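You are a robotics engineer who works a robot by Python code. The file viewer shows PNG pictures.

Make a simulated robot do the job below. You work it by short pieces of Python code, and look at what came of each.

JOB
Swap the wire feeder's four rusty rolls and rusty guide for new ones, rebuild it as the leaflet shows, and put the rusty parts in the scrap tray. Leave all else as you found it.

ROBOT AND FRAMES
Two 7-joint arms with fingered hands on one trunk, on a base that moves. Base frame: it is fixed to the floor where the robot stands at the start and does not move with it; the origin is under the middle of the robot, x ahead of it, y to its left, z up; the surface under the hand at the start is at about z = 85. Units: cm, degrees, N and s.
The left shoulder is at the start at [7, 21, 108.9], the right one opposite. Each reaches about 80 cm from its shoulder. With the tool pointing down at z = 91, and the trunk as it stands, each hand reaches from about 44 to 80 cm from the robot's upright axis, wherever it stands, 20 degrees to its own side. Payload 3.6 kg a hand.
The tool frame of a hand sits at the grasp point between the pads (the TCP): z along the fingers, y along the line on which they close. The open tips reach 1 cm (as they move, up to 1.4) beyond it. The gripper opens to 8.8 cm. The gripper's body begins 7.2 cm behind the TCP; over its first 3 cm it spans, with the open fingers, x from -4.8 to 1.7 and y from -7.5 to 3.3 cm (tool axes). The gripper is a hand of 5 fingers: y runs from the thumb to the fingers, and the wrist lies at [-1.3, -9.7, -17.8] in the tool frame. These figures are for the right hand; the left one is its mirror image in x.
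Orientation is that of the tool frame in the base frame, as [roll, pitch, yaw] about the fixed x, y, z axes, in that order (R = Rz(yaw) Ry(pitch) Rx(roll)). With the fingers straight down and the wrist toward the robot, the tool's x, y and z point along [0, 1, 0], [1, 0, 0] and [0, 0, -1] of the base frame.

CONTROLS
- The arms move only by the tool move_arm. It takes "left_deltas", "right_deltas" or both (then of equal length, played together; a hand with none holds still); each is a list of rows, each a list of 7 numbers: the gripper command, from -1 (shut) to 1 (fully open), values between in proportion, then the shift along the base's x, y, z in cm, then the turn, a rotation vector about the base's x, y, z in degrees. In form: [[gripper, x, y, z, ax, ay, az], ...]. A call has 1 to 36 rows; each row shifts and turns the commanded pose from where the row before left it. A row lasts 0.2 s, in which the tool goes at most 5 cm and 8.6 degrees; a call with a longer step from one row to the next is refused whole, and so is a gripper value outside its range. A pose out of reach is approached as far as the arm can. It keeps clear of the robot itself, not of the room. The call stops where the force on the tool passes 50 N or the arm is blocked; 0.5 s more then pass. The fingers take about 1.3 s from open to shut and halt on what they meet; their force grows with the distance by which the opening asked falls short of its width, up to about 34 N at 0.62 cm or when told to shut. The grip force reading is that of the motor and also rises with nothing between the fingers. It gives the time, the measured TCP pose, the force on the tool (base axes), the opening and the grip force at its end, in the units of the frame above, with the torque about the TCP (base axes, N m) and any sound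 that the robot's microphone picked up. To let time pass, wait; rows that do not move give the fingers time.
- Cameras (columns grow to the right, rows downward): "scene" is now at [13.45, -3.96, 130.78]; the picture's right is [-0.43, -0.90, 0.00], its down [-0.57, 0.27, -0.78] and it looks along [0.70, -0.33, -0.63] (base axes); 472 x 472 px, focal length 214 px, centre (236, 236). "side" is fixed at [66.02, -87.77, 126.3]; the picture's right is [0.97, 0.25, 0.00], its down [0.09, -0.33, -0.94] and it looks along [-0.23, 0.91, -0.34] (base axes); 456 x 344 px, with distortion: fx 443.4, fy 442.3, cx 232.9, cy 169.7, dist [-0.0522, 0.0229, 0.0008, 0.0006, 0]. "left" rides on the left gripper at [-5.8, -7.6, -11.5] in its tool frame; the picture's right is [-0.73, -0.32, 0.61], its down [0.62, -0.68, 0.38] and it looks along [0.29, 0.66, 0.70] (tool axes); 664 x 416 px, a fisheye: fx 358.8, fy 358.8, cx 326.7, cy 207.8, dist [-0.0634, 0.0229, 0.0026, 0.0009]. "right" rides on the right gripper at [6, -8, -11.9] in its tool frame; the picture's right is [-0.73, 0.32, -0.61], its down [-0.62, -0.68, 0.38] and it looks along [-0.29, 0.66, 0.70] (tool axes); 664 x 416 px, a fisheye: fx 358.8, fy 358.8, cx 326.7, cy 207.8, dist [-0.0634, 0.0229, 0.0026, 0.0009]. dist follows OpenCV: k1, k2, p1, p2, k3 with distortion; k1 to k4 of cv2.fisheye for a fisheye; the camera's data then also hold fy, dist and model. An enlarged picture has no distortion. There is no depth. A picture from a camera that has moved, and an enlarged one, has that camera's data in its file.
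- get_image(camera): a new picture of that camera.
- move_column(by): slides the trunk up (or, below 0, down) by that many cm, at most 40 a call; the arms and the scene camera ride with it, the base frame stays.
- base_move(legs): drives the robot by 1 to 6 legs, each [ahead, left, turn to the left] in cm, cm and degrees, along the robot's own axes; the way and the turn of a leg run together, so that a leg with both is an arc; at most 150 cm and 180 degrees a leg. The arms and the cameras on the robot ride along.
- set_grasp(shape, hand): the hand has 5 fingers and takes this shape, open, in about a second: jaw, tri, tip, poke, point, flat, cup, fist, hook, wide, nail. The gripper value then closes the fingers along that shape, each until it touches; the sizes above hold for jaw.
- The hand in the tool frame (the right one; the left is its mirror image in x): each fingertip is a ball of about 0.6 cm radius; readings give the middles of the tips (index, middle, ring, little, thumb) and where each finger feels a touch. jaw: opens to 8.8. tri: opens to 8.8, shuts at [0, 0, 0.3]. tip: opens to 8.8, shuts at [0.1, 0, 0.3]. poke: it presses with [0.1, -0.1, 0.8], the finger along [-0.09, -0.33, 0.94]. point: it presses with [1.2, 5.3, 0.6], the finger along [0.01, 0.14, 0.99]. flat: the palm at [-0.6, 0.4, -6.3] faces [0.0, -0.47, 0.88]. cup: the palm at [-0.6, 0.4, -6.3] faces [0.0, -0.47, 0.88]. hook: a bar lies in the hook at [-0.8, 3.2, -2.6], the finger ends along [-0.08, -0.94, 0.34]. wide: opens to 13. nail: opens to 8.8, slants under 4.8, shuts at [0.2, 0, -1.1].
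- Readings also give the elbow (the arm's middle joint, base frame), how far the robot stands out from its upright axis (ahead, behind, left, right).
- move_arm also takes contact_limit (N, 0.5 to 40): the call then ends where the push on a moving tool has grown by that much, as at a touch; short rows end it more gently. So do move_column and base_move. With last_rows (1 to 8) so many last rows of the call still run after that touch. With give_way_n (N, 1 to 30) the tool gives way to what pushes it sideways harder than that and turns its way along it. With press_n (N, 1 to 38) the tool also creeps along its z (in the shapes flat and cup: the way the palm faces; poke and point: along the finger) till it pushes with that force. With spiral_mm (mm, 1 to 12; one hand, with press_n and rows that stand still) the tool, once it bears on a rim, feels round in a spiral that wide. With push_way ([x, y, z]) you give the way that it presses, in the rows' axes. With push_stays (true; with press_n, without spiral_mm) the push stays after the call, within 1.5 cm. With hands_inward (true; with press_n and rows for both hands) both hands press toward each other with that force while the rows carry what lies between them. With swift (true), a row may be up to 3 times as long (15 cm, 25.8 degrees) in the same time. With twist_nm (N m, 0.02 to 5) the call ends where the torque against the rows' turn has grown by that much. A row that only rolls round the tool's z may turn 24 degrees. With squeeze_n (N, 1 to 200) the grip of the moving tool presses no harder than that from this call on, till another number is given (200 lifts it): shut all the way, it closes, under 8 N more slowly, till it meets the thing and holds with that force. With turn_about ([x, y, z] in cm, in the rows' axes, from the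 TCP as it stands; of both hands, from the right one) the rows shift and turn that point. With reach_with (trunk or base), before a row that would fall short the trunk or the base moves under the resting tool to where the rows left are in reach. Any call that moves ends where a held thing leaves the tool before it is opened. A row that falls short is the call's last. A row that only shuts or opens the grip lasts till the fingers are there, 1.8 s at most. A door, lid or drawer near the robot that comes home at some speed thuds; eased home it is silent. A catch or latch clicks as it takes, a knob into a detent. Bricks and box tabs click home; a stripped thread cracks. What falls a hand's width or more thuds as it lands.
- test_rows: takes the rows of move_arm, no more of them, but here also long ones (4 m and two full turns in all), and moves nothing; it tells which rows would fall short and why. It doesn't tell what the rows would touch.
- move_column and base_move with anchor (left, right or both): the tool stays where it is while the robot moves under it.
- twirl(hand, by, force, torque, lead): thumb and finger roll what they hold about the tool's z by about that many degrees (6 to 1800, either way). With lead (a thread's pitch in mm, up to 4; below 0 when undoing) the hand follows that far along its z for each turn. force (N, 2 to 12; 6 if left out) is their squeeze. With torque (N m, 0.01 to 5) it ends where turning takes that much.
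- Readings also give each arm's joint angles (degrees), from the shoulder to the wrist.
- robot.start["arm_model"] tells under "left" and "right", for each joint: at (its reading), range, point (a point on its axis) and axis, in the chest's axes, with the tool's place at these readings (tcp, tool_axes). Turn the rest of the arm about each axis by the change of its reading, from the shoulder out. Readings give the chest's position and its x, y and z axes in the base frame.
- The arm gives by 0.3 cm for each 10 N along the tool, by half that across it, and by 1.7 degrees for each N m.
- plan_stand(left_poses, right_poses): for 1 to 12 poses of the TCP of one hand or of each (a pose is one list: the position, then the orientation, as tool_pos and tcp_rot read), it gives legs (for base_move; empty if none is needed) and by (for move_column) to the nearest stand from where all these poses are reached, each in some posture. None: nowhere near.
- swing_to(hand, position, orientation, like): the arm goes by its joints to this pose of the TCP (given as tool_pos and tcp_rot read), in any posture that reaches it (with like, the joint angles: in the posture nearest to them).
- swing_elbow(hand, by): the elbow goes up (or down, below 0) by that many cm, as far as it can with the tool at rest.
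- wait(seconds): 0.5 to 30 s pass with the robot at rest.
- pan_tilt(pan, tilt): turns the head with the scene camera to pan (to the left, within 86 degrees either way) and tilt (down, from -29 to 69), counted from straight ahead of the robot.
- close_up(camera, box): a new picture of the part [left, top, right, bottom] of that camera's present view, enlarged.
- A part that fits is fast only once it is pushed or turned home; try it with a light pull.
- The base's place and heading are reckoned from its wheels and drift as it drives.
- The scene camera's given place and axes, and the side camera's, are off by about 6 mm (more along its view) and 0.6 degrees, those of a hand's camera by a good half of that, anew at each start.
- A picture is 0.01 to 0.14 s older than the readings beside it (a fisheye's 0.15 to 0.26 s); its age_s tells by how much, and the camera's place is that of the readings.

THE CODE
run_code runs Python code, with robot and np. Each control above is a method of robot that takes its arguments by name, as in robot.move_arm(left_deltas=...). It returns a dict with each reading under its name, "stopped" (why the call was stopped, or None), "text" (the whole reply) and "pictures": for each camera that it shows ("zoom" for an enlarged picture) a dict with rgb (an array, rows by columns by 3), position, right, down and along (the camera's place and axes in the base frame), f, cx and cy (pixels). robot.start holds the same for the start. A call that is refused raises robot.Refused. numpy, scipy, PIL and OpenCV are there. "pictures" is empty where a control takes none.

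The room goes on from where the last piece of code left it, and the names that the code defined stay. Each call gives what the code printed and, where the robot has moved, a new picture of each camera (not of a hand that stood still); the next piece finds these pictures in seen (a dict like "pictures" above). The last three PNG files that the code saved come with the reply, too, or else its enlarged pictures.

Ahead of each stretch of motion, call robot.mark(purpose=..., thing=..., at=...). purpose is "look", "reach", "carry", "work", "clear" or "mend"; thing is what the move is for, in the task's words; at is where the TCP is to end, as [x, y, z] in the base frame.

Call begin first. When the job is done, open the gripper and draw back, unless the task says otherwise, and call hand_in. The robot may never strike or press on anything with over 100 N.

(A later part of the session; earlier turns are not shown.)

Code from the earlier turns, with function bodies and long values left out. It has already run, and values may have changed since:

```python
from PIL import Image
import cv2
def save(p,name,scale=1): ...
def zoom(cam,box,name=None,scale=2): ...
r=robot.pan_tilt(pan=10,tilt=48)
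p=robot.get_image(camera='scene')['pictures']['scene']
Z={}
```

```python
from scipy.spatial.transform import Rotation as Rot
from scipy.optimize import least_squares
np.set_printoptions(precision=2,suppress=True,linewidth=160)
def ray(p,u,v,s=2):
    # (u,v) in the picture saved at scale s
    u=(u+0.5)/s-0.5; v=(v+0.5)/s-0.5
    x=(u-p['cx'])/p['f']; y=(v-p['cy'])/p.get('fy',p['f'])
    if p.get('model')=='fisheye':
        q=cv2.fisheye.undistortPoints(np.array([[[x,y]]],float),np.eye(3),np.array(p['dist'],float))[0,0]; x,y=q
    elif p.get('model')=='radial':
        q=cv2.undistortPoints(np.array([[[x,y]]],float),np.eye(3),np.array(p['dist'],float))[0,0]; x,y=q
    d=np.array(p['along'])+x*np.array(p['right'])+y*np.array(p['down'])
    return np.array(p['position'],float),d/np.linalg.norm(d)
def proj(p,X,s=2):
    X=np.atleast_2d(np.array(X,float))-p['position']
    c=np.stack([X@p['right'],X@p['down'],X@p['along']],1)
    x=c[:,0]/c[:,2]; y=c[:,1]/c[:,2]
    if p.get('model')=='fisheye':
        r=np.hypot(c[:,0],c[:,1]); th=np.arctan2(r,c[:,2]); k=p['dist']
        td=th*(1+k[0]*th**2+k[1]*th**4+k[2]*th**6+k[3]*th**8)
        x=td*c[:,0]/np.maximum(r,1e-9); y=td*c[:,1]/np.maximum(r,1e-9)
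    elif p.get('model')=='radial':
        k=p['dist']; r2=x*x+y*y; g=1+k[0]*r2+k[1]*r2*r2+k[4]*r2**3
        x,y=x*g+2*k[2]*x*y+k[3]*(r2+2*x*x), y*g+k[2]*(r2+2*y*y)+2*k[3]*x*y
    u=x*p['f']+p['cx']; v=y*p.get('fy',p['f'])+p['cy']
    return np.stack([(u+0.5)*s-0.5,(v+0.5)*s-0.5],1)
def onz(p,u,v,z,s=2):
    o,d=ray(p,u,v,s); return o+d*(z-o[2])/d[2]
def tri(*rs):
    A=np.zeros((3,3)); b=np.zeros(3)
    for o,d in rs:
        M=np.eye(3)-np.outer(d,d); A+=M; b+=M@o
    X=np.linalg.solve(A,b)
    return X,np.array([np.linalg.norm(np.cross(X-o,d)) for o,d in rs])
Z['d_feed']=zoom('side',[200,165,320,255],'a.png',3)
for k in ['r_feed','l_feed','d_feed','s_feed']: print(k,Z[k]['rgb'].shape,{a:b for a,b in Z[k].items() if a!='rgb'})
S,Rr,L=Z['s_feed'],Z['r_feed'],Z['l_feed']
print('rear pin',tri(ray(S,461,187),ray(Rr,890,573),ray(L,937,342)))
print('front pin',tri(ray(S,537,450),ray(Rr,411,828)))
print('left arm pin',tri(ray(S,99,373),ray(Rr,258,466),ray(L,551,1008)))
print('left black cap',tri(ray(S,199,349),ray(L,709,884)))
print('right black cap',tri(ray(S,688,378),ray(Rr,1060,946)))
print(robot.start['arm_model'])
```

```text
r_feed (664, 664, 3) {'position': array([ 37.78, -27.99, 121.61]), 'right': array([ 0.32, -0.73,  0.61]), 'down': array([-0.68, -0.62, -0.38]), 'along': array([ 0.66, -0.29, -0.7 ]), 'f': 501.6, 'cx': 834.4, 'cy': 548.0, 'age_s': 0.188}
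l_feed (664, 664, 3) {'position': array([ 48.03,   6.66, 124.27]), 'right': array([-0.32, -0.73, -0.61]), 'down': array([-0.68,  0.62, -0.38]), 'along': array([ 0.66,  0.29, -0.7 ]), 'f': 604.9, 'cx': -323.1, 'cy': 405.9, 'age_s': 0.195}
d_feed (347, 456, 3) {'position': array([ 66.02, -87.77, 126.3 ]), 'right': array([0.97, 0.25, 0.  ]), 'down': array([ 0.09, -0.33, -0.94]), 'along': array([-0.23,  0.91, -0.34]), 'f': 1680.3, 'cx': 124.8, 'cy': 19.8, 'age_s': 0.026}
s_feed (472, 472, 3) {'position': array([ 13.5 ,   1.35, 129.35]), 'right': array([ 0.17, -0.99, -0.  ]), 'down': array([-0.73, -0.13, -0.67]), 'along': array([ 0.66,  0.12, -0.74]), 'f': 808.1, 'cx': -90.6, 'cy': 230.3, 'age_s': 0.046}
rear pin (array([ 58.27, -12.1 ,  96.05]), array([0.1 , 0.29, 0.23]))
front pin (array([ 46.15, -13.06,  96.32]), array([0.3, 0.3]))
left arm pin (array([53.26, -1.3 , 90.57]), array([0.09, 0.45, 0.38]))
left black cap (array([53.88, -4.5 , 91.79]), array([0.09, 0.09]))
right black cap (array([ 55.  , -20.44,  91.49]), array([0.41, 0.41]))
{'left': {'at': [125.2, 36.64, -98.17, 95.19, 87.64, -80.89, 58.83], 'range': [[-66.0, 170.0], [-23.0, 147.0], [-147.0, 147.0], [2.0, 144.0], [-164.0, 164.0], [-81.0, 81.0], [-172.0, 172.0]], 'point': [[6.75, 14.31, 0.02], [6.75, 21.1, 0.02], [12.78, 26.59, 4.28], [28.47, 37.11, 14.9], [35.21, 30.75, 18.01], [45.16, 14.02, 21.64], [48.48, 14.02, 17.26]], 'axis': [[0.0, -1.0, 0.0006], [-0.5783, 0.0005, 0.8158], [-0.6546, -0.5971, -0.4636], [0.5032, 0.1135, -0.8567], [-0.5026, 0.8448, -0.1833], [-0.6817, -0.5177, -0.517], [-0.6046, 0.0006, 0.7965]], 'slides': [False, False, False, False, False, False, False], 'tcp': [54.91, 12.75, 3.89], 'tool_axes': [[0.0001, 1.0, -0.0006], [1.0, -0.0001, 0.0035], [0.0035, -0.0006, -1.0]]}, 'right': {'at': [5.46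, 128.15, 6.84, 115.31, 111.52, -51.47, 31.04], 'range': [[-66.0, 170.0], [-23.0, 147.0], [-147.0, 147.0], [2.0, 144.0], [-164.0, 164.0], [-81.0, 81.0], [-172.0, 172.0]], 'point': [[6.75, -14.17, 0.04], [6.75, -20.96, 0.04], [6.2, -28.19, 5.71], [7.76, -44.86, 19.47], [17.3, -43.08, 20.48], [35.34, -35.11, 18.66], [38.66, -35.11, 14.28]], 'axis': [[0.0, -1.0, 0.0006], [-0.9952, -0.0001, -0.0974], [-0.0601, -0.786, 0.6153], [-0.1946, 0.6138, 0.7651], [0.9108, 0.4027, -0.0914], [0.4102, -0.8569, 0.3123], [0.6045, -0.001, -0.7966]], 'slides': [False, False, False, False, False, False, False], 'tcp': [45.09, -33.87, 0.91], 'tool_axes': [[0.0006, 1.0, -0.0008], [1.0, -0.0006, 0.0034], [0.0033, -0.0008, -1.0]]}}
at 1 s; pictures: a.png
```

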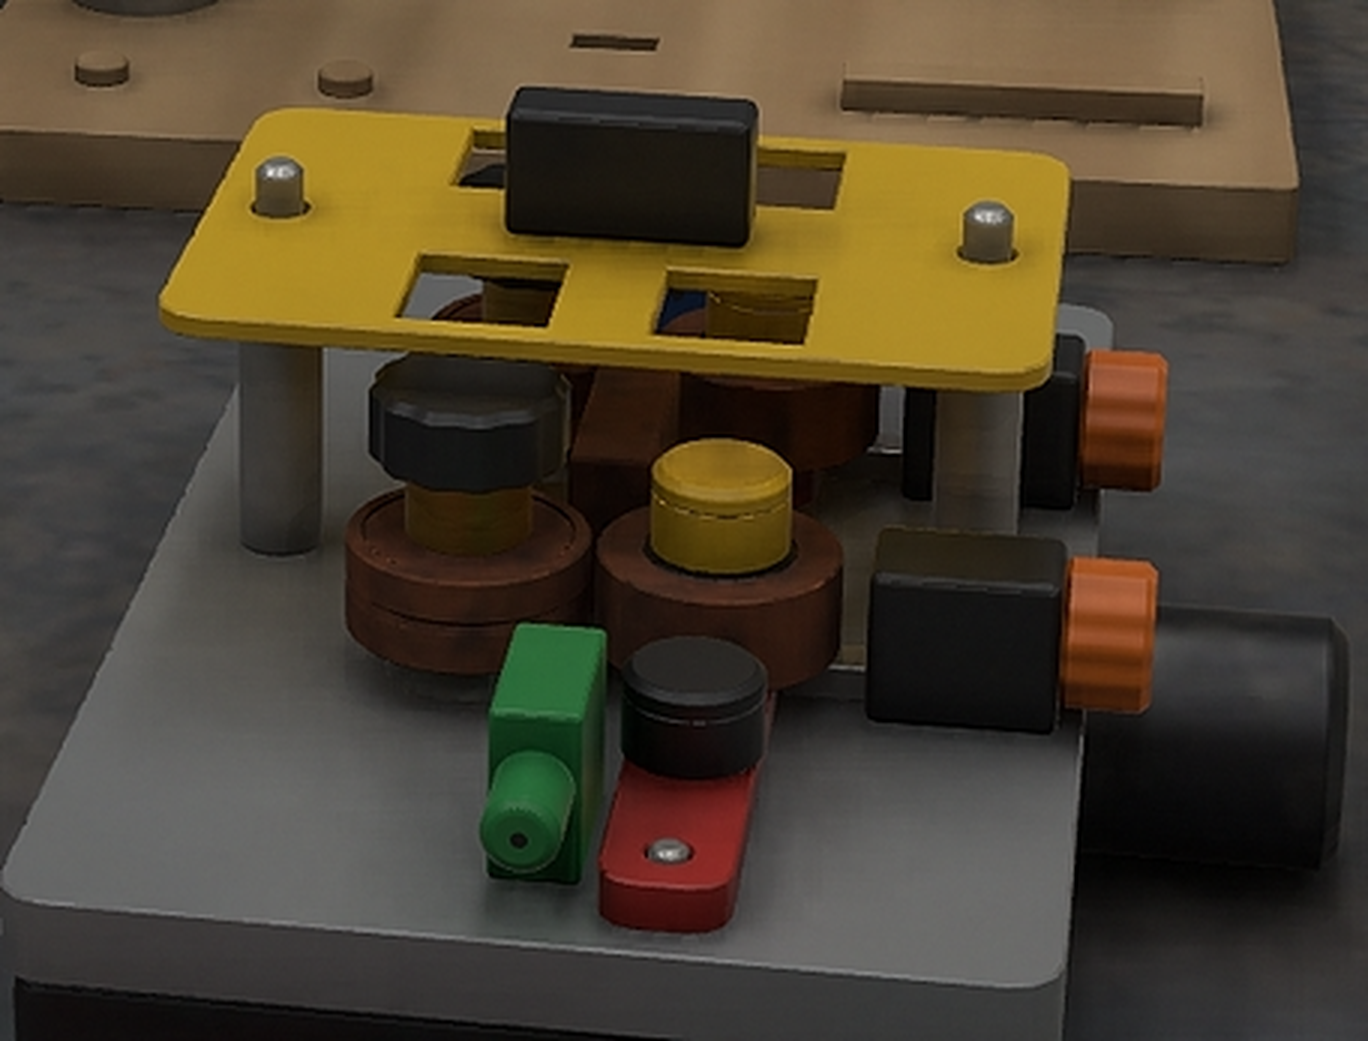

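```python
OBS=[]  # (cam, pic meta, name,u,v,scale,sigma)
def meta(p): return {k:v for k,v in p.items() if k!='rgb'}
def add(cam,p,d,s=2,sig=1.5):
    m=meta(p)
    for n,(u,v) in d.items(): OBS.append((cam,m,n,u,v,s,sig))
D=Z['d_feed']
add('scene',S,dict(rpin=(461,187),fpin=(537,450),lap=(99,373),lbc=(199,349),rbc=(688,378),LRrl=(336,249),LRrr=(425,253),LRfr=(436,303),LRfl=(345,298),LFrl=(352,334),LFrr=(445,339),LFfr=(460,396),LFfl=(361,390),RRrr=(613,262),RRfr=(631,314),RFrl=(546,346),RFrr=(642,350),RFfr=(664,408),RFfl=(564,403)))
add('right',Rr,dict(rpin=(890,573),fpin=(411,828),lap=(258,466),rap=(1152,1030),rbc=(1060,946),LRrl=(611,499),LRfl=(505,541),LFrl=(432,571),LFfl=(295,622),LFfr=(471,723),RRrl=(871,681),RRfl=(793,729),RRrr=(984,759),RFrl=(734,766),RFfl=(638,825),RFfr=(781,909),RFrr=(866,847)))
add('left',L,dict(rpin=(937,342),lap=(551,1008),lbc=(709,884),LRrr=(1034,491),LRrl=(869,616),LRfl=(1059,694),LRfr=(1247,565),LFrl=(1198,753),RRrl=(1219,355)))
add('side',D,dict(rpin=(989,209),fpin=(279,164),rap=(669,847),rbc=(696,672),RRfl=(667,267),RRrl=(818,277),RRrr=(808,345),RRfr=(652,334),RFfl=(418,253),RFrl=(571,262),RFrr=(550,328),RFfr=(394,318),LRrl=(846,150),LRrr=(836,209),LFfl=(472,127),LFfr=(455,186)),s=3)
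CAMS=['scene','side','left','right']
CAL={c:np.zeros(6) for c in CAMS}
def corr(cam,p,c=None):
    c=CAL[cam] if c is None else c
    q=dict(p); M=np.stack([p['right'],p['down'],p['along']],1)
    U,_,Vt=np.linalg.svd(M); M=U@Vt
    q['position']=p['position']+M@c[:3]
    M2=M@Rot.from_rotvec(np.radians(c[3:6])).as_matrix()
    q['right'],q['down'],q['along']=M2.T
    return q
PTS={}; EXTRA=[]
def BA(verbose=True,fixed={}):
    global PTS
    names=sorted({o[2] for o in OBS if sum(1 for q in OBS if q[2]==o[2])>=2 and o[2] not in fixed})
    obs=[o for o in OBS if o[2] in names or o[2] in fixed]
    X0=[tri(*[ray(corr(o[0],o[1]),o[3],o[4],o[5]) for o in obs if o[2]==n])[0] for n in names]
    groups={}
    for o in obs: groups.setdefault(id(o[1]),[]).append(o)
    def unpack(x):
        cal={c:x[6*i:6*i+6] for i,c in enumerate(CAMS)}
        P=dict(zip(names,x[24:].reshape(-1,3))); P.update(fixed); return cal,P
    def f(x):
        cal,P=unpack(x); r=[]
        for g in groups.values():
            q=corr(g[0][0],g[0][1],cal[g[0][0]])
            uv=proj(q,[P[o[2]] for o in g],g[0][5])
            r.append(((uv-np.array([[o[3],o[4]] for o in g]))/np.array([[o[6]] for o in g])).ravel())
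        for c in CAMS:
            sp=0.4 if c in('scene','side') else 0.22
            r.append(cal[c]/np.array([sp,sp,sp*1.5,sp,sp,sp]))
        for e in EXTRA: r.append(np.atleast_1d(e(cal,P)))
        return np.concatenate(r)
    x0=np.concatenate([np.concatenate([CAL[c] for c in CAMS]),np.ravel(X0)])
    s=least_squares(f,x0,loss='soft_l1',f_scale=2)
    cal,P=unpack(s.x); CAL.update({c:v.copy() for c,v in cal.items()}); PTS=P
    if verbose:
        print('rms',np.sqrt(np.mean(s.fun**2)))
        for c in CAMS: print(c,CAL[c])
        for o in obs:
            e=proj(corr(o[0],o[1]),P[o[2]],o[5])[0]-[o[3],o[4]]
            if np.linalg.norm(e)>3*o[6]: print('  big',o[0],o[2],e)
    return P
P=BA()
for n,v in P.items(): print(n,v)
```

```text
rms 0.629112866468492
scene [ 0.02  0.   -0.77 -0.21  0.36  0.15]
side [ 0.33  0.25 -0.09  0.22  0.33 -0.22]
left [ 0.1   0.1  -0.86  0.12  0.24  0.22]
right [-0.05 -0.2   0.4   0.16  0.09 -0.19]
LFfl [48.34 -9.04 95.84]
LFfr [ 48.67 -11.82  95.83]
LFrl [50.76 -8.89 95.87]
LRfl [52.3  -8.74 95.92]
LRfr [ 52.51 -11.5   95.96]
LRrl [54.71 -8.55 95.88]
LRrr [ 54.99 -11.38  95.88]
RFfl [ 48.83 -14.88  95.84]
RFfr [ 49.11 -17.68  95.87]
RFrl [ 51.25 -14.64  95.83]
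RFrr [ 51.53 -17.48  95.87]
RRfl [ 52.81 -14.54  95.88]
RRfr [ 53.12 -17.38  95.9 ]
RRrl [ 55.23 -14.31  95.86]
RRrr [ 55.5  -17.18  95.9 ]
fpin [ 46.13 -13.55  96.58]
lap [52.88 -1.8  90.84]
lbc [53.1  -4.89 92.33]
rap [ 54.83 -24.07  90.79]
rbc [ 54.59 -20.85  92.02]
rpin [ 57.65 -12.59  96.6 ]
at 1 s; pictures: none, as the robot has not moved
```

```python
zoom('right',[235,5,345,105],'a.png',1.5)
zoom('left',[315,20,425,130],'b.png',1.5)
zoom('scene',[325,108,395,178],'c.png',2)
```

```text
at 1 s; pictures: a.png, b.png, c.png
```

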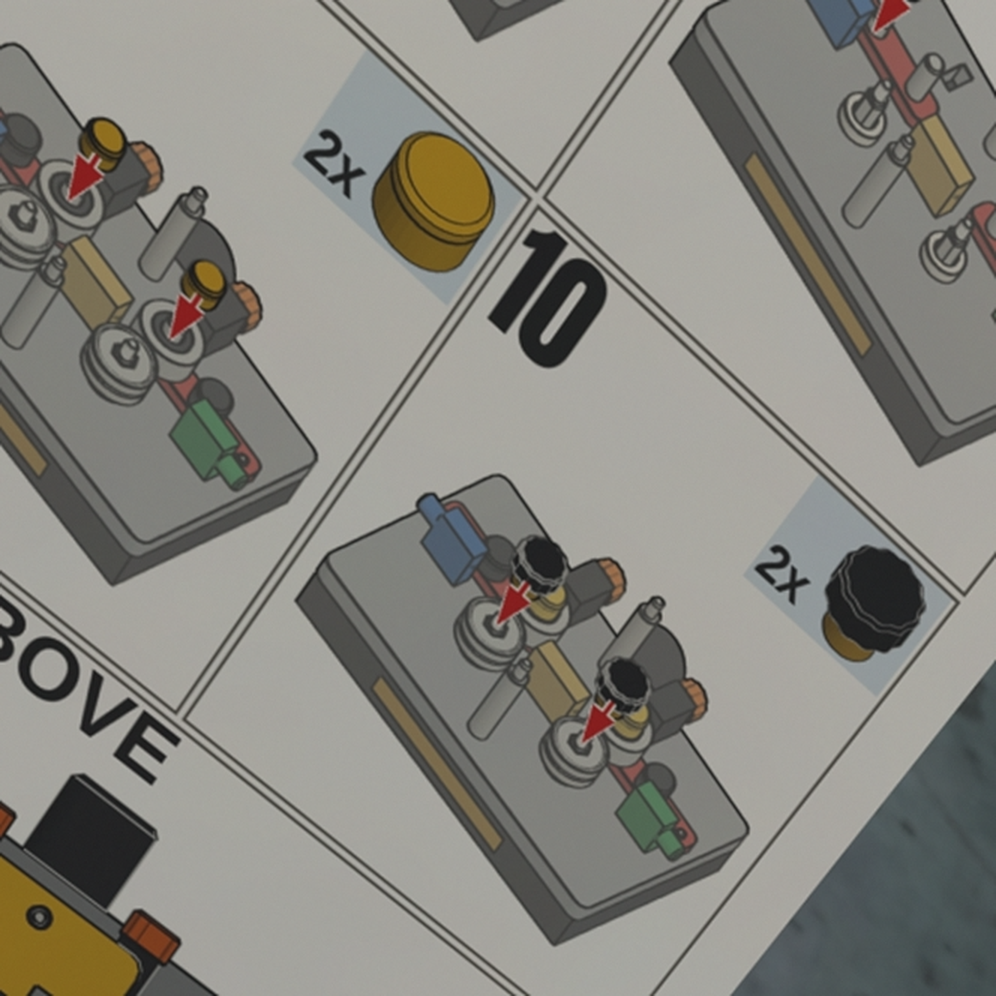

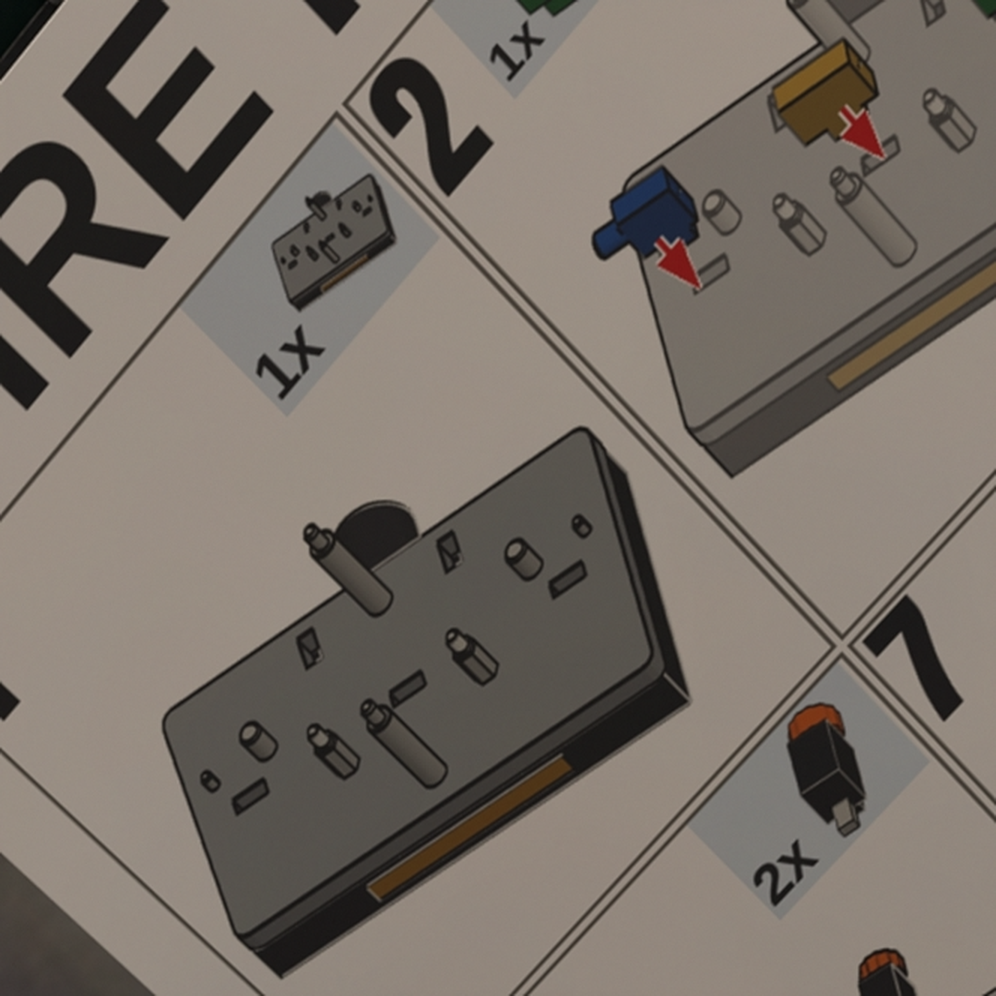

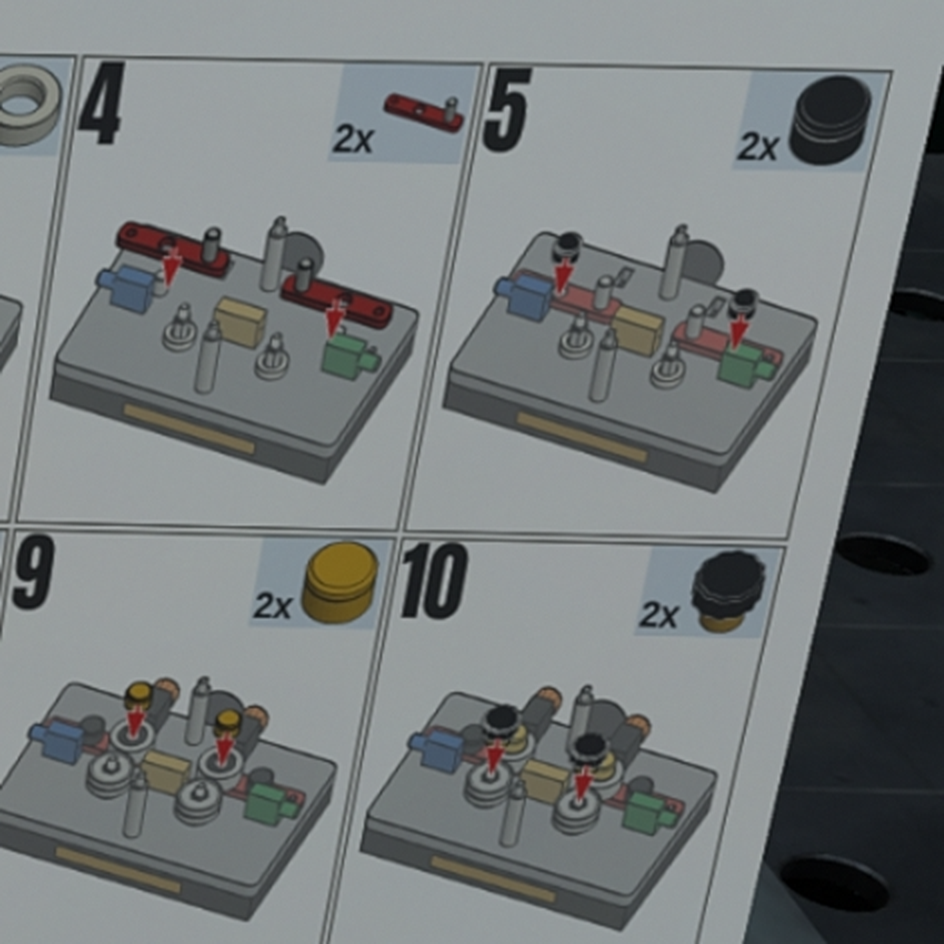

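```python
FO=(PTS['fpin']+PTS['rpin'])/2; FA=4.9
def F(u,v,z):
    c,s=np.cos(np.radians(FA)),np.sin(np.radians(FA))
    return np.array([FO[0]+c*u-s*v,FO[1]+s*u+c*v,z])
def toF(X):
    c,s=np.cos(np.radians(FA)),np.sin(np.radians(FA)); d=np.array(X)-FO
    return np.array([c*d[0]+s*d[1],-s*d[0]+c*d[1],X[2]])
def circ(C,r,n=48):
    t=np.linspace(0,2*np.pi,n+1); return np.array(C)+np.stack([r*np.cos(t),r*np.sin(t),0*t],1)
def cyl(C,r,z0,z1): return [circ([C[0],C[1],z0],r),circ([C[0],C[1],z1],r)]
def boxl(fr,u0,u1,v0,v1,z0,z1):
    a=[(u0,v0),(u1,v0),(u1,v1),(u0,v1),(u0,v0)]
    return [np.array([fr(u,v,z) for u,v in a]) for z in (z0,z1)]+[np.array([fr(u,v,z0),fr(u,v,z1)]) for u,v in a[:4]]
def overlay(cam,p,lines,name,s=2,col=(0,255,0),gamma=1.0):
    a=p['rgb'].astype(np.uint8)
    if gamma!=1: a=(255*(a/255.)**gamma).astype(np.uint8)
    im=np.array(Image.fromarray(a).resize((int(a.shape[1]*s),int(a.shape[0]*s)),Image.LANCZOS)).copy()
    q=corr(cam,p)
    for l in lines:
        uv=proj(q,l,s)
        if len(uv)==1: cv2.drawMarker(im,tuple(int(round(x)) for x in uv[0]),(255,0,255),cv2.MARKER_CROSS,12,1)
        else: cv2.polylines(im,[np.round(uv*16).astype(np.int32)],False,col,1,cv2.LINE_AA,4)
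    Image.fromarray(im).save(name)
def onv(cam,p,u,v,vv,s=2):
    o,d=ray(corr(cam,p),u,v,s); a=toF(o); b=toF(o+d)-a
    return a+b*(vv-a[1])/b[1]
def onu(cam,p,u,v,uu,s=2):
    o,d=ray(corr(cam,p),u,v,s); a=toF(o); b=toF(o+d)-a
    return a+b*(uu-a[0])/b[0]
for n in ['lap','rap','lbc','rbc','LFfl','RRrr']: print(n,toF(PTS[n]))
print('post foot',onv('side',D,282,539,0,3), 'post foot scene',onu('scene',S,468,588,-5.78))
for vv in (-4.0,-4.4,-4.8):
  print(vv)
  for n,(u,v) in dict(ycap=(722,470),knobtop=(470,387),rollP=(720,545),rollD=(469,533),rollPl=(596,545),rollPr=(844,552),rollDl=(345,533),rollDr=(592,535),rollPbot=(716,646),knl=(369,400),knr=(571,400),ycl=(651,476),ycr=(793,476),knbl=(369,455)).items(): print('  ',n,onv('side',D,u,v,vv,3))
print('yc left',toF(tri(ray(corr('right',Rr),930,829),ray(corr('side',D),722,470,3))[0]))
print('handle',[onv('side',D,u,v,-0.7,3) for u,v in [(507,110),(753,120),(505,232),(750,246)]])
```

```text
lap [ 1.95 11.15 90.84]
rap [  1.99 -11.21  90.79]
lbc [ 1.91  8.04 92.33]
rbc [ 2.03 -7.98 92.02]
LFfl [-3.19  4.32 95.84]
RRrr [ 3.25 -4.4  95.9 ]
post foot [-5.73  0.   89.86] post foot scene [-5.78  0.03 90.19]
-4.0
   ycap [ 1.97 -4.   93.53]
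   knobtop [-2.01 -4.   94.63]
   rollP [ 1.98 -4.   92.24]
   rollD [-2.   -4.   92.12]
   rollPl [ 0.03 -4.   92.08]
   rollPr [ 3.92 -4.   92.28]
   rollDl [-3.98 -4.   91.96]
   rollDr [-0.04 -4.   92.25]
   rollPbot [ 1.97 -4.   90.48]
   knl [-3.61 -4.   94.29]
   knr [-0.42 -4.   94.53]
   ycl [ 0.87 -4.   93.34]
   ycr [ 3.08 -4.   93.51]
   knbl [-3.6  -4.   93.35]
-4.4
   ycap [ 2.01 -4.4  93.71]
   knobtop [-1.95 -4.4  94.81]
   rollP [ 2.01 -4.4  92.43]
   rollD [-1.94 -4.4  92.31]
   rollPl [ 0.07 -4.4  92.27]
   rollPr [ 3.94 -4.4  92.47]
   rollDl [-3.92 -4.4  92.15]
   rollDr [ 0.   -4.4  92.44]
   rollPbot [ 2.   -4.4  90.68]
   knl [-3.54 -4.4  94.47]
   knr [-0.37 -4.4  94.71]
   ycl [ 0.91 -4.4  93.52]
   ycr [ 3.11 -4.4  93.69]
   knbl [-3.54 -4.4  93.53]
-4.8
   ycap [ 2.04 -4.8  93.89]
   knobtop [-1.9  -4.8  94.98]
   rollP [ 2.05 -4.8  92.62]
   rollD [-1.88 -4.8  92.5 ]
   rollPl [ 0.12 -4.8  92.46]
   rollPr [ 3.97 -4.8  92.66]
   rollDl [-3.85 -4.8  92.34]
   rollDr [ 0.05 -4.8  92.63]
   rollPbot [ 2.03 -4.8  90.88]
   knl [-3.48 -4.8  94.64]
   knr [-0.32 -4.8  94.89]
   ycl [ 0.95 -4.8  93.7 ]
   ycr [ 3.14 -4.8  93.88]
   knbl [-3.47 -4.8  93.71]
yc left [ 1.98 -4.11 93.57]
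handle [array([-1.93, -0.7 , 98.05]), array([ 2.01, -0.7 , 98.14]), array([-1.94, -0.7 , 95.95]), array([ 2.03, -0.7 , 95.99])]
at 1 s; pictures: none, as the robot has not moved
```

```python
Z['d_board']=zoom('side',[192,125,322,195],'a.png',3)
Z['l_board']=zoom('left',[290,290,540,416],'b.png',2)
Z['s_tray']=zoom('scene',[362,225,472,335],'c.png',2)
```

```text
at 1 s; pictures: a.png, b.png, c.png
```

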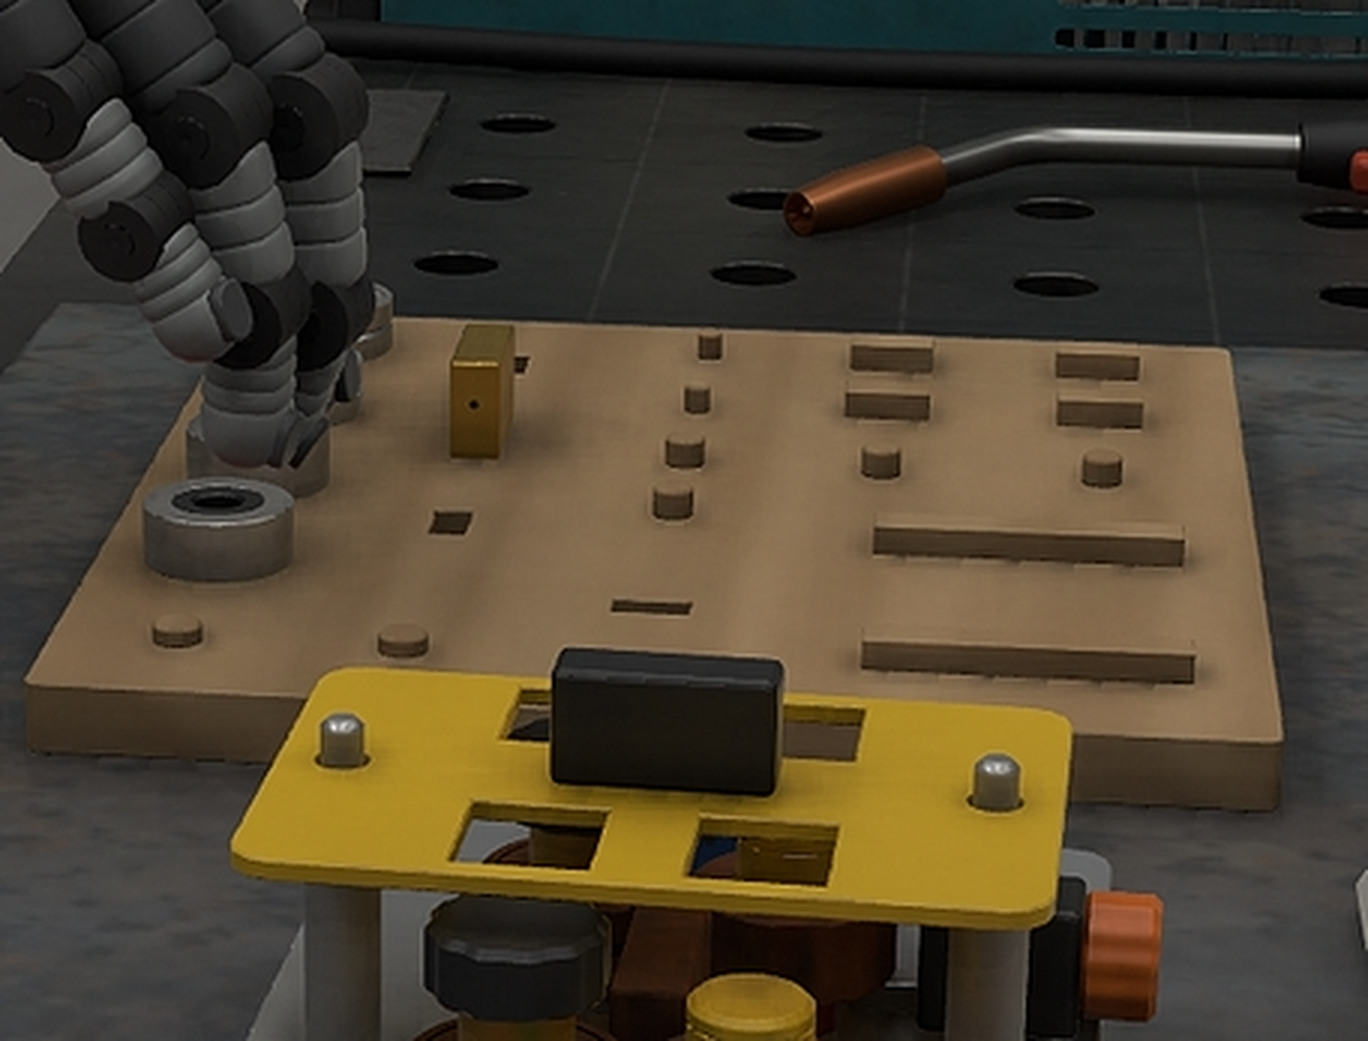

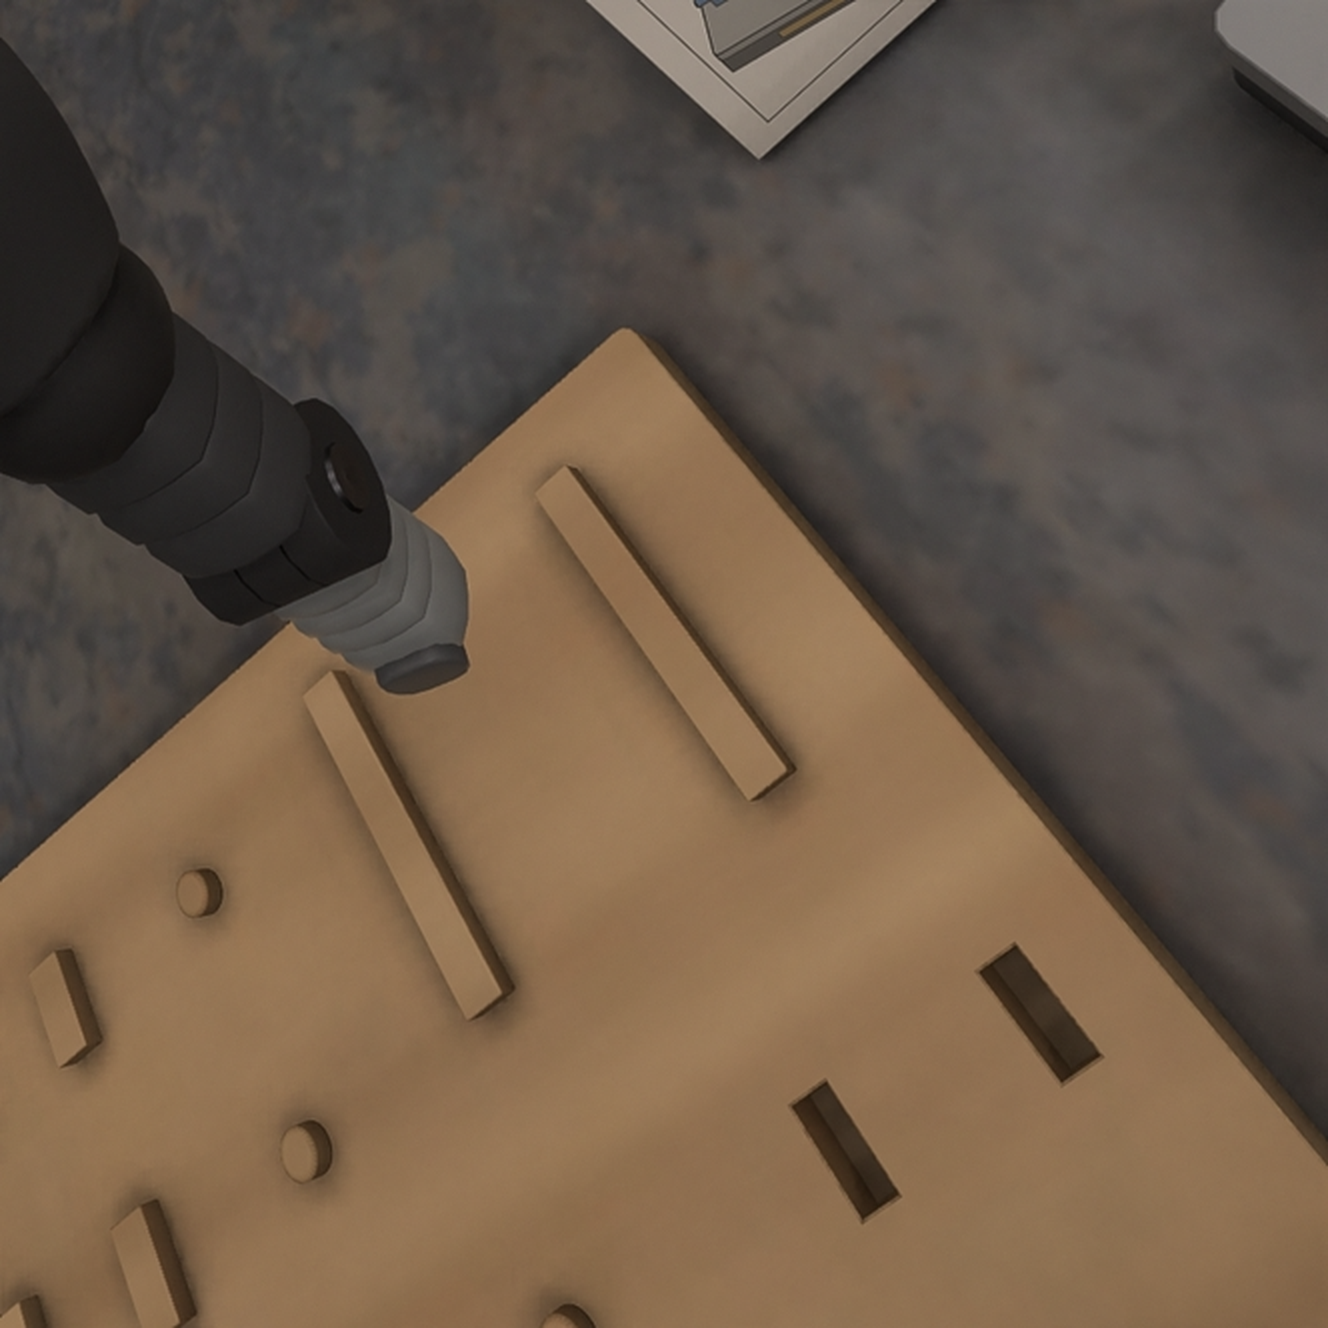

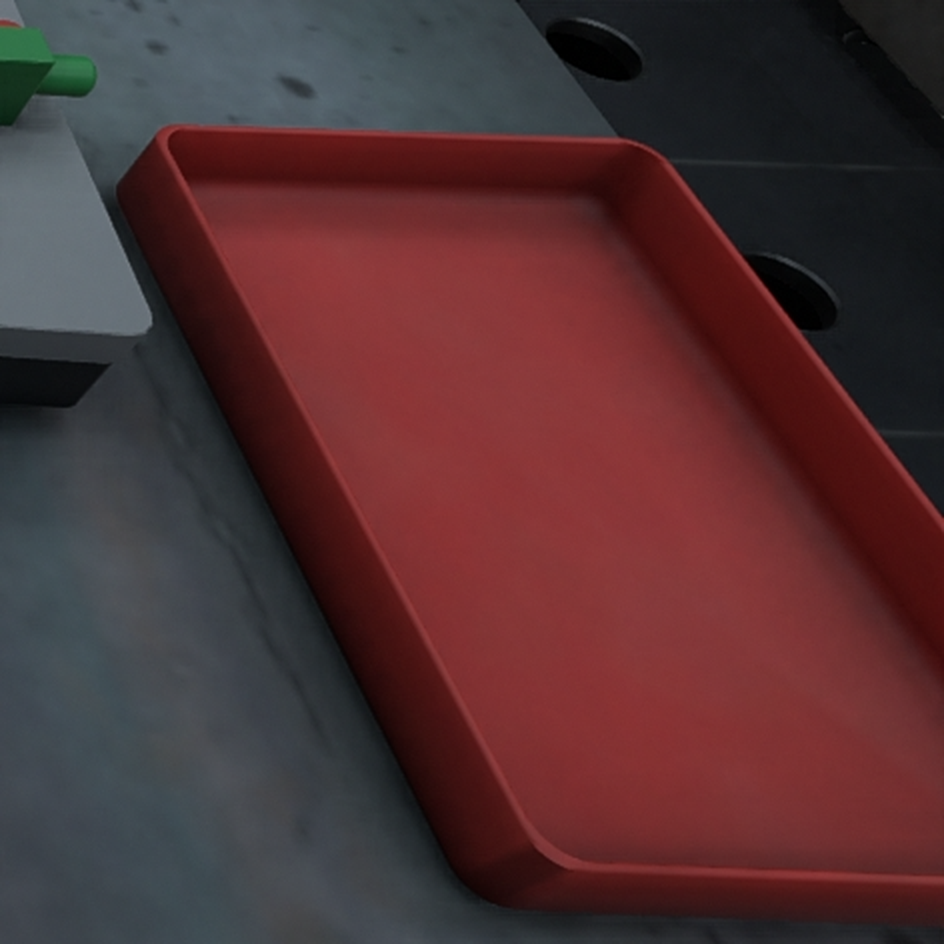

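```python
add('scene',Z['s_board'],dict(bRR=(906,223),bFR=(836,712),pegA1=(554,250),pegA2=(519,327),pegB1=(570,410),pegB2=(480,408),pegC1=(379,404),pegC2=(269,402),pegD1=(787,520),pegD2=(764,632),
    railRf=(811,334),railLf=(642,329),railRr=(830,235),railLr=(677,230),slotR=(826,428),slotL=(726,425),bRL=(347,207),slotG=(570,518),P2=(611,613),gTfr=(420,490),gTrr=(433,466),gTfl=(334,488),gTrl=(346,464)),sig=1.2)
add('side',Z['d_board'],dict(bRR=(1284,740),bFR=(22,683),pegA1=(1102,457),pegA2=(881,453),pegB1=(673,491),pegB2=(685,441),pegC1=(697,389),pegC2=(710,337),pegD1=(403,633),pegD2=(177,624),slotL=(651,607),bRL=(1229,350),slotG=(451,522),P2=(218,500),gTfr=(451,362),gTrr=(499,364),gTfl=(467,324),gTrl=(514,326),
    railRf=(863,635),railRr=(1194,649),railLf=(874,520),railLr=(1184,532)),s=3)
add('left',Z['l_board'],dict(bRR=(627,325),pegA1=(193,894),pegA2=(300,1153),railRf=(770,784),railRr=(551,480),railLf=(488,1004),railLr=(319,683),slotR=(1039,1013),slotL=(845,1151)))
P=BA()
for n,v in P.items():
    if n[:2] not in('LF','LR','RF','RR'): print(n,v)
sc=lambda k:corr('scene',Z[k])
zt=P['P2'][2]
for n,(k,u,v) in dict(D1=('s_new',242,596),D2=('s_new',572,608),P1=('s_new2',237,620),P2=('s_new2',571,631)).items(): print(n,onz(sc(k),u,v,zt))
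for u,v in [(165,125),(650,140),(560,865)]: print('tray',onz(sc('s_tray'),u,v,87.3))
print('table at feeder', onu('scene',S,450,708,-7.3), 'leaflet corner',onz(corr('left',Z['l_board']),759,158,85.5))
print('board bottom',tri(ray(corr('side',Z['d_board']),30,752,3),ray(sc('s_board'),838,727)))
```

```text
rms 0.5685959217814016
scene [-0.   -0.05 -0.85 -0.4   0.44 -0.08]
side [ 0.54  0.43 -0.    0.42  0.11 -0.18]
left [ 0.12  0.09 -1.04  0.29  0.16  0.42]
right [-0.05 -0.18  0.26  0.13  0.18 -0.27]
P2 [33.21 20.79 88.84]
bFR [31.31 10.91 87.21]
bRL [56.58 47.24 87.18]
bRR [60.8  14.78 87.23]
fpin [ 46.01 -13.6   96.68]
gTfl [36.37 34.51 89.98]
gTfr [36.87 30.75 89.99]
gTrl [37.67 34.73 89.96]
gTrr [38.19 30.85 90.  ]
lap [52.79 -1.82 90.88]
lbc [53.03 -4.96 92.32]
pegA1 [54.42 33.19 87.96]
pegA2 [48.54 32.47 87.84]
pegB1 [43.76 27.54 87.88]
pegB2 [43.18 31.93 87.88]
pegC1 [42.54 36.85 87.9 ]
pegC2 [41.82 42.28 87.84]
pegD1 [39.55 15.37 87.7 ]
pegD2 [34.02 14.7  87.65]
railLf [49.38 26.03 88.04]
railLr [57.2  27.13 88.  ]
railRf [50.51 17.42 87.98]
railRr [58.33 18.53 87.93]
rap [ 54.73 -24.1   90.89]
rbc [ 54.49 -20.89  92.12]
rpin [ 57.52 -12.63  96.69]
slotG [38.25 25.29 87.25]
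slotL [44.7  20.13 87.22]
slotR [45.35 15.21 87.23]
D1 [30.59 40.25 88.84]
D2 [31.45 33.75 88.84]
P1 [32.31 27.28 88.84]
P2 [33.19 20.79 88.84]
tray [ 55.73 -30.62  87.3 ]
tray [ 57.66 -45.16  87.3 ]
tray [ 33.68 -33.37  87.3 ]
table at feeder [-7.3  -0.57 85.79] leaflet corner [63.16  9.5  85.5 ]
board bottom (array([31.44, 11.04, 85.41]), array([0.02, 0.02]))
at 1 s; pictures: none, as the robot has not moved
```

```python
AM=robot.start['arm_model']
def fk(h,q,full=False):
    m=AM[h]; R=np.eye(3); t=np.zeros(3); pts=[]
    for i in range(7):
        a=np.array(m['axis'][i]); p=np.array(m['point'][i])
        pts.append(R@p+t)
        Ri=Rot.from_rotvec(a/np.linalg.norm(a)*np.radians(q[i]-m['at'][i])).as_matrix()
        t=R@(p-Ri@p)+t; R=R@Ri
    T=R@np.array(m['tcp'])+t; A=R@np.array(m['tool_axes']).T
    return (T,A,pts) if full else (T,A)
def Rt(psi,tilt=0,side=0):
    # tool y along heading psi; tilt>0: fingers point forward (wrist lower)
    return (Rot.from_euler('z',psi,degrees=True)*Rot.from_euler('y',-tilt,degrees=True)*Rot.from_euler('x',side,degrees=True)*Rot.from_euler('xyz',[180,0,90],degrees=True))
def ik(h,X,R,cz=108.73,q0=None,n=6):
    m=AM[h]; rg=np.array(m['range']); X=np.array(X)-[0.26,-0.16,cz]; Rm=R.as_matrix(); best=None
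    rs=np.random.RandomState(0)
    def f(q):
        T,A=fk(h,q); mg=np.minimum(q-rg[:,0],rg[:,1]-q)
        return np.concatenate([(T-X)*3,np.degrees(Rot.from_matrix(Rm.T@A).as_rotvec())*2,0.03*np.maximum(0,25-mg)])
    for k in range(n):
        s0=np.array(q0 if q0 is not None else m['at'],float)
        if k: s0=s0+rs.randn(7)*35
        s0=np.clip(s0,rg[:,0]+1,rg[:,1]-1)
        s=least_squares(f,s0,bounds=(rg[:,0],rg[:,1]),max_nfev=40)
        if best is None or s.cost<best.cost-1e-3: best=s
    q=best.x; return np.linalg.norm(best.fun[:6]),np.min(np.minimum(q-rg[:,0],rg[:,1]-q)),q
import time; t0=time.time()
cands=[('left','handle',F(0,0,97),-85),('left','rails',[54,22,90],-82),('left','PR_L',F(2,4,92),-50),('left','PR_R',F(2,-4,92),-120),('left','PR_R',F(2,-4,92),60),('left','guide',F(0,0,92),5),('left','D1',[30.6,40.2,88],8),('left','D1',[30.6,40.2,88],-50),('left','P2',[33.2,20.8,88],8),('left','P2',[33.2,20.8,88],-50),('left','G',[37.3,32.7,89],8),('left','tray',[48,-36,88],-30),
('right','PR_R',F(2,-4,92),60),('right','PR_L',F(2,4,92),-50),('right','P2',[33.2,20.8,88],60),('right','tray',[50,-38,88],0),('right','tray',[42,-38,88],0),('right','guide',F(0,0,92),5)]
for h,n,X,psi in cands:
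    out=[]
    for cz in (108.7,120,130):
        e,mg,q=ik(h,X,Rt(psi),cz,n=2); out.append('%5.1f/%3.0f'%(e,mg))
    print(h,n,psi,out,q.round(0))
print(time.time()-t0)
```

```text
left handle -85 ['  0.0/ 25', '  0.0/ 27', '  0.0/ 28'] [ 74.   5. -94.  65.  97. -45. -32.]
left rails -82 ['  0.0/ 24', '  0.0/ 30', '  0.0/ 25'] [  77.   43. -113.   67.  139.  -44.  -86.]
left PR_L -50 ['  0.0/ 25', '  0.0/ 36', '  0.0/ 32'] [  77.    9. -110.   76.   59.  -33.   36.]
left PR_R -120 ['  3.0/  0', '  4.9/  0', ' 11.3/  0'] [  71.  -23. -106.   11.  134.  -69.  -98.]
left PR_R 60 [' 22.4/  0', ' 21.6/  0', ' 22.8/  0'] [  79.  -23. -123.   46.   75.  -81.  136.]
left guide 5 ['  0.0/ 12', '  0.0/ 11', '  0.0/ 11'] [  82.  -12. -121.   69.   51.  -65.  107.]
left D1 8 ['  0.7/  0', '  0.0/  7', '  0.0/ 21'] [  60.   94. -120.  123.  -10.  -34.  103.]
left D1 -50 ['  0.0/ 20', '  0.0/ 26', '  0.0/ 23'] [  71.   94. -122.  105.  141.  -20.  -92.]
left P2 8 [' 20.3/  0', '  6.9/  0', '  0.0/  6'] [ 37.  63. -94. 133.  -3. -75.  99.]
left P2 -50 ['  3.8/  0', '  0.0/  5', '  0.0/ 20'] [  57.   73. -109.  124.   25.  -23.   35.]
left G 8 ['  1.0/  0', '  0.0/  6', '  0.0/ 20'] [ 48.  80. -97. 124.   6. -49.  93.]
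left tray -30 [' 20.5/  0', ' 22.3/  0', ' 26.8/  0'] [ 53. -23. -90.  50.  22. -52.  60.]
right PR_R 60 ['  0.0/ 10', '  0.1/  0', ' 18.9/  0'] [-66. 147.  20.  99.  35.  10.  62.]
right PR_L -50 [' 24.7/  0', ' 32.5/  0', ' 48.1/  0'] [-66. 147.  40. 117.  61. -65. 140.]
right P2 60 [' 56.2/  0', ' 69.2/  0', ' 85.3/  0'] [-66. 147.  44. 137.  27. -25.  82.]
right tray 0 ['  0.0/ 31', '  0.0/ 25', '  0.0/ 33'] [  7.  53. -21.  94.  39. -48.  22.]
right tray 0 ['  0.0/ 16', '  0.0/ 22', '  0.0/ 35'] [-10.  69. -23. 109.  31. -38.  45.]
right guide 5 ['  0.0/  5', '  2.7/  0', ' 23.4/  0'] [-66. 147.  28. 117.  28. -37. 117.]
10.479403257369995
at 1 s; pictures: none, as the robot has not moved
```

```python
seed=[60,30,-90,80,60,-35,30]
cands=[('right','PR_R',F(2,-4,92),62),('right','PR_L',F(2,4,92),55),('right','DR_L',F(-2,4,92),50),('right','DR_L',F(-2,4,92),90),('right','P2',[33.2,20.8,88],60),('right','P2',[33.2,20.8,88],90),('right','guide',F(0,0,92),5),('right','guide',F(0,0,92),95),('right','tray',[50,-38,87],50),('right','tray',[40,-38,87],50),('right','park',[38,-20,87],62),
('left','PR_R',F(2,-4,92),-85),('left','PR_R',F(2,-4,92),-52),('left','DR_R',F(-2,-4,92),-85),('left','DR_R',F(-2,-4,92),-40),('left','park',[42,5,86.5],-52),('left','park',[36,0,86.5],-52),('left','P1',[32.3,27.3,88],-52),('left','P1',[32.3,27.3,88],-85),('left','P2',[33.2,20.8,88],-85),('left','D2',[31.4,33.7,88],-52)]
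for h,n,X,psi in cands:
    out=[]
    for cz in (116,123,130):
        e,mg,q=ik(h,X,Rt(psi),cz,q0=seed,n=2); out.append('%5.1f/%3.0f'%(e,mg))
    print(h,n,psi,out,q.round(0))
```

```text
right PR_R 62 ['  0.0/ 27', '  0.0/ 41', '  0.0/ 45'] [  73.   46. -102.   84.  104.  -32.  -37.]
right PR_L 55 ['  0.0/ 25', '  0.0/ 36', '  0.0/ 48'] [ 69.  38. -98.  89.  74. -33.  -1.]
right DR_L 50 ['  0.0/ 25', '  0.0/ 34', '  0.0/ 43'] [ 64.  44. -93. 101.  56. -37.  18.]
right DR_L 90 ['  0.0/ 34', '  0.0/ 36', '  0.0/ 39'] [  77.   37. -108.   84.  118.  -39.  -63.]
right P2 60 ['  0.0/ 18', '  0.0/ 19', '  0.0/ 21'] [ 49.  -2. -96.  89.  24. -57.  43.]
right P2 90 ['  0.0/ 23', '  0.0/ 23', '  0.0/ 22'] [ 48.  -1. -90.  83.  52. -49.  -6.]
right guide 5 ['  0.0/ 24', '  0.0/ 25', '  0.0/ 25'] [  76.   40. -110.  105.   29.  -56.   87.]
right guide 95 ['  0.0/ 28', '  0.0/ 32', '  0.0/ 32'] [  79.   36. -112.   74.  132.  -46.  -81.]
right tray 50 ['  0.0/ 35', '  0.0/ 40', '  0.0/ 26'] [  65.   63. -103.   72.  138.  -32.  -77.]
right tray 50 ['  0.0/ 34', '  0.0/ 41', '  0.0/ 36'] [ 53.  79. -96.  94. 128. -23. -73.]
right park 62 ['  0.0/ 15', '  0.0/ 22', '  0.0/ 32'] [ 51.  66. -95. 112.  67. -24. -14.]
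left PR_R -85 ['  0.0/ 20', '  0.0/ 17', '  0.0/ 11'] [ 67. -12. -90.  34. 102. -47. -52.]
left PR_R -52 ['  0.0/ 23', '  0.0/ 22', '  0.0/ 19'] [ 64.  -4. -90.  57.  57. -42.  17.]
left DR_R -85 ['  0.0/ 24', '  0.0/ 22', '  0.0/ 19'] [ 65.  -4. -90.  54.  89. -45. -35.]
left DR_R -40 ['  0.0/ 23', '  0.0/ 23', '  0.0/ 21'] [ 61.  -2. -90.  71.  37. -53.  45.]
left park -52 ['  0.0/ 20', '  0.0/ 27', '  0.0/ 37'] [ 52.  41. -93. 107.  33. -39.  32.]
left park -52 ['  0.0/ 12', '  0.0/ 19', '  0.0/ 30'] [ 48.  35. -96. 114.  20. -49.  45.]
left P1 -52 ['  0.0/  6', '  0.0/ 14', '  0.0/ 24'] [ 38.  83. -88. 120.  60. -16.  -7.]
left P1 -85 ['  0.0/ 17', '  0.0/ 24', '  0.0/ 33'] [  56.   78. -101.  111.  112.  -33.  -79.]
left P2 -85 ['  0.0/ 13', '  0.0/ 20', '  0.0/ 29'] [  57.   70. -101.  115.   95.  -31.  -57.]
left D2 -52 ['  0.0/ 14', '  0.0/ 21', '  0.0/ 30'] [ 43.  89. -94. 114. 110. -13. -59.]
at 1 s; pictures: none, as the robot has not moved
```

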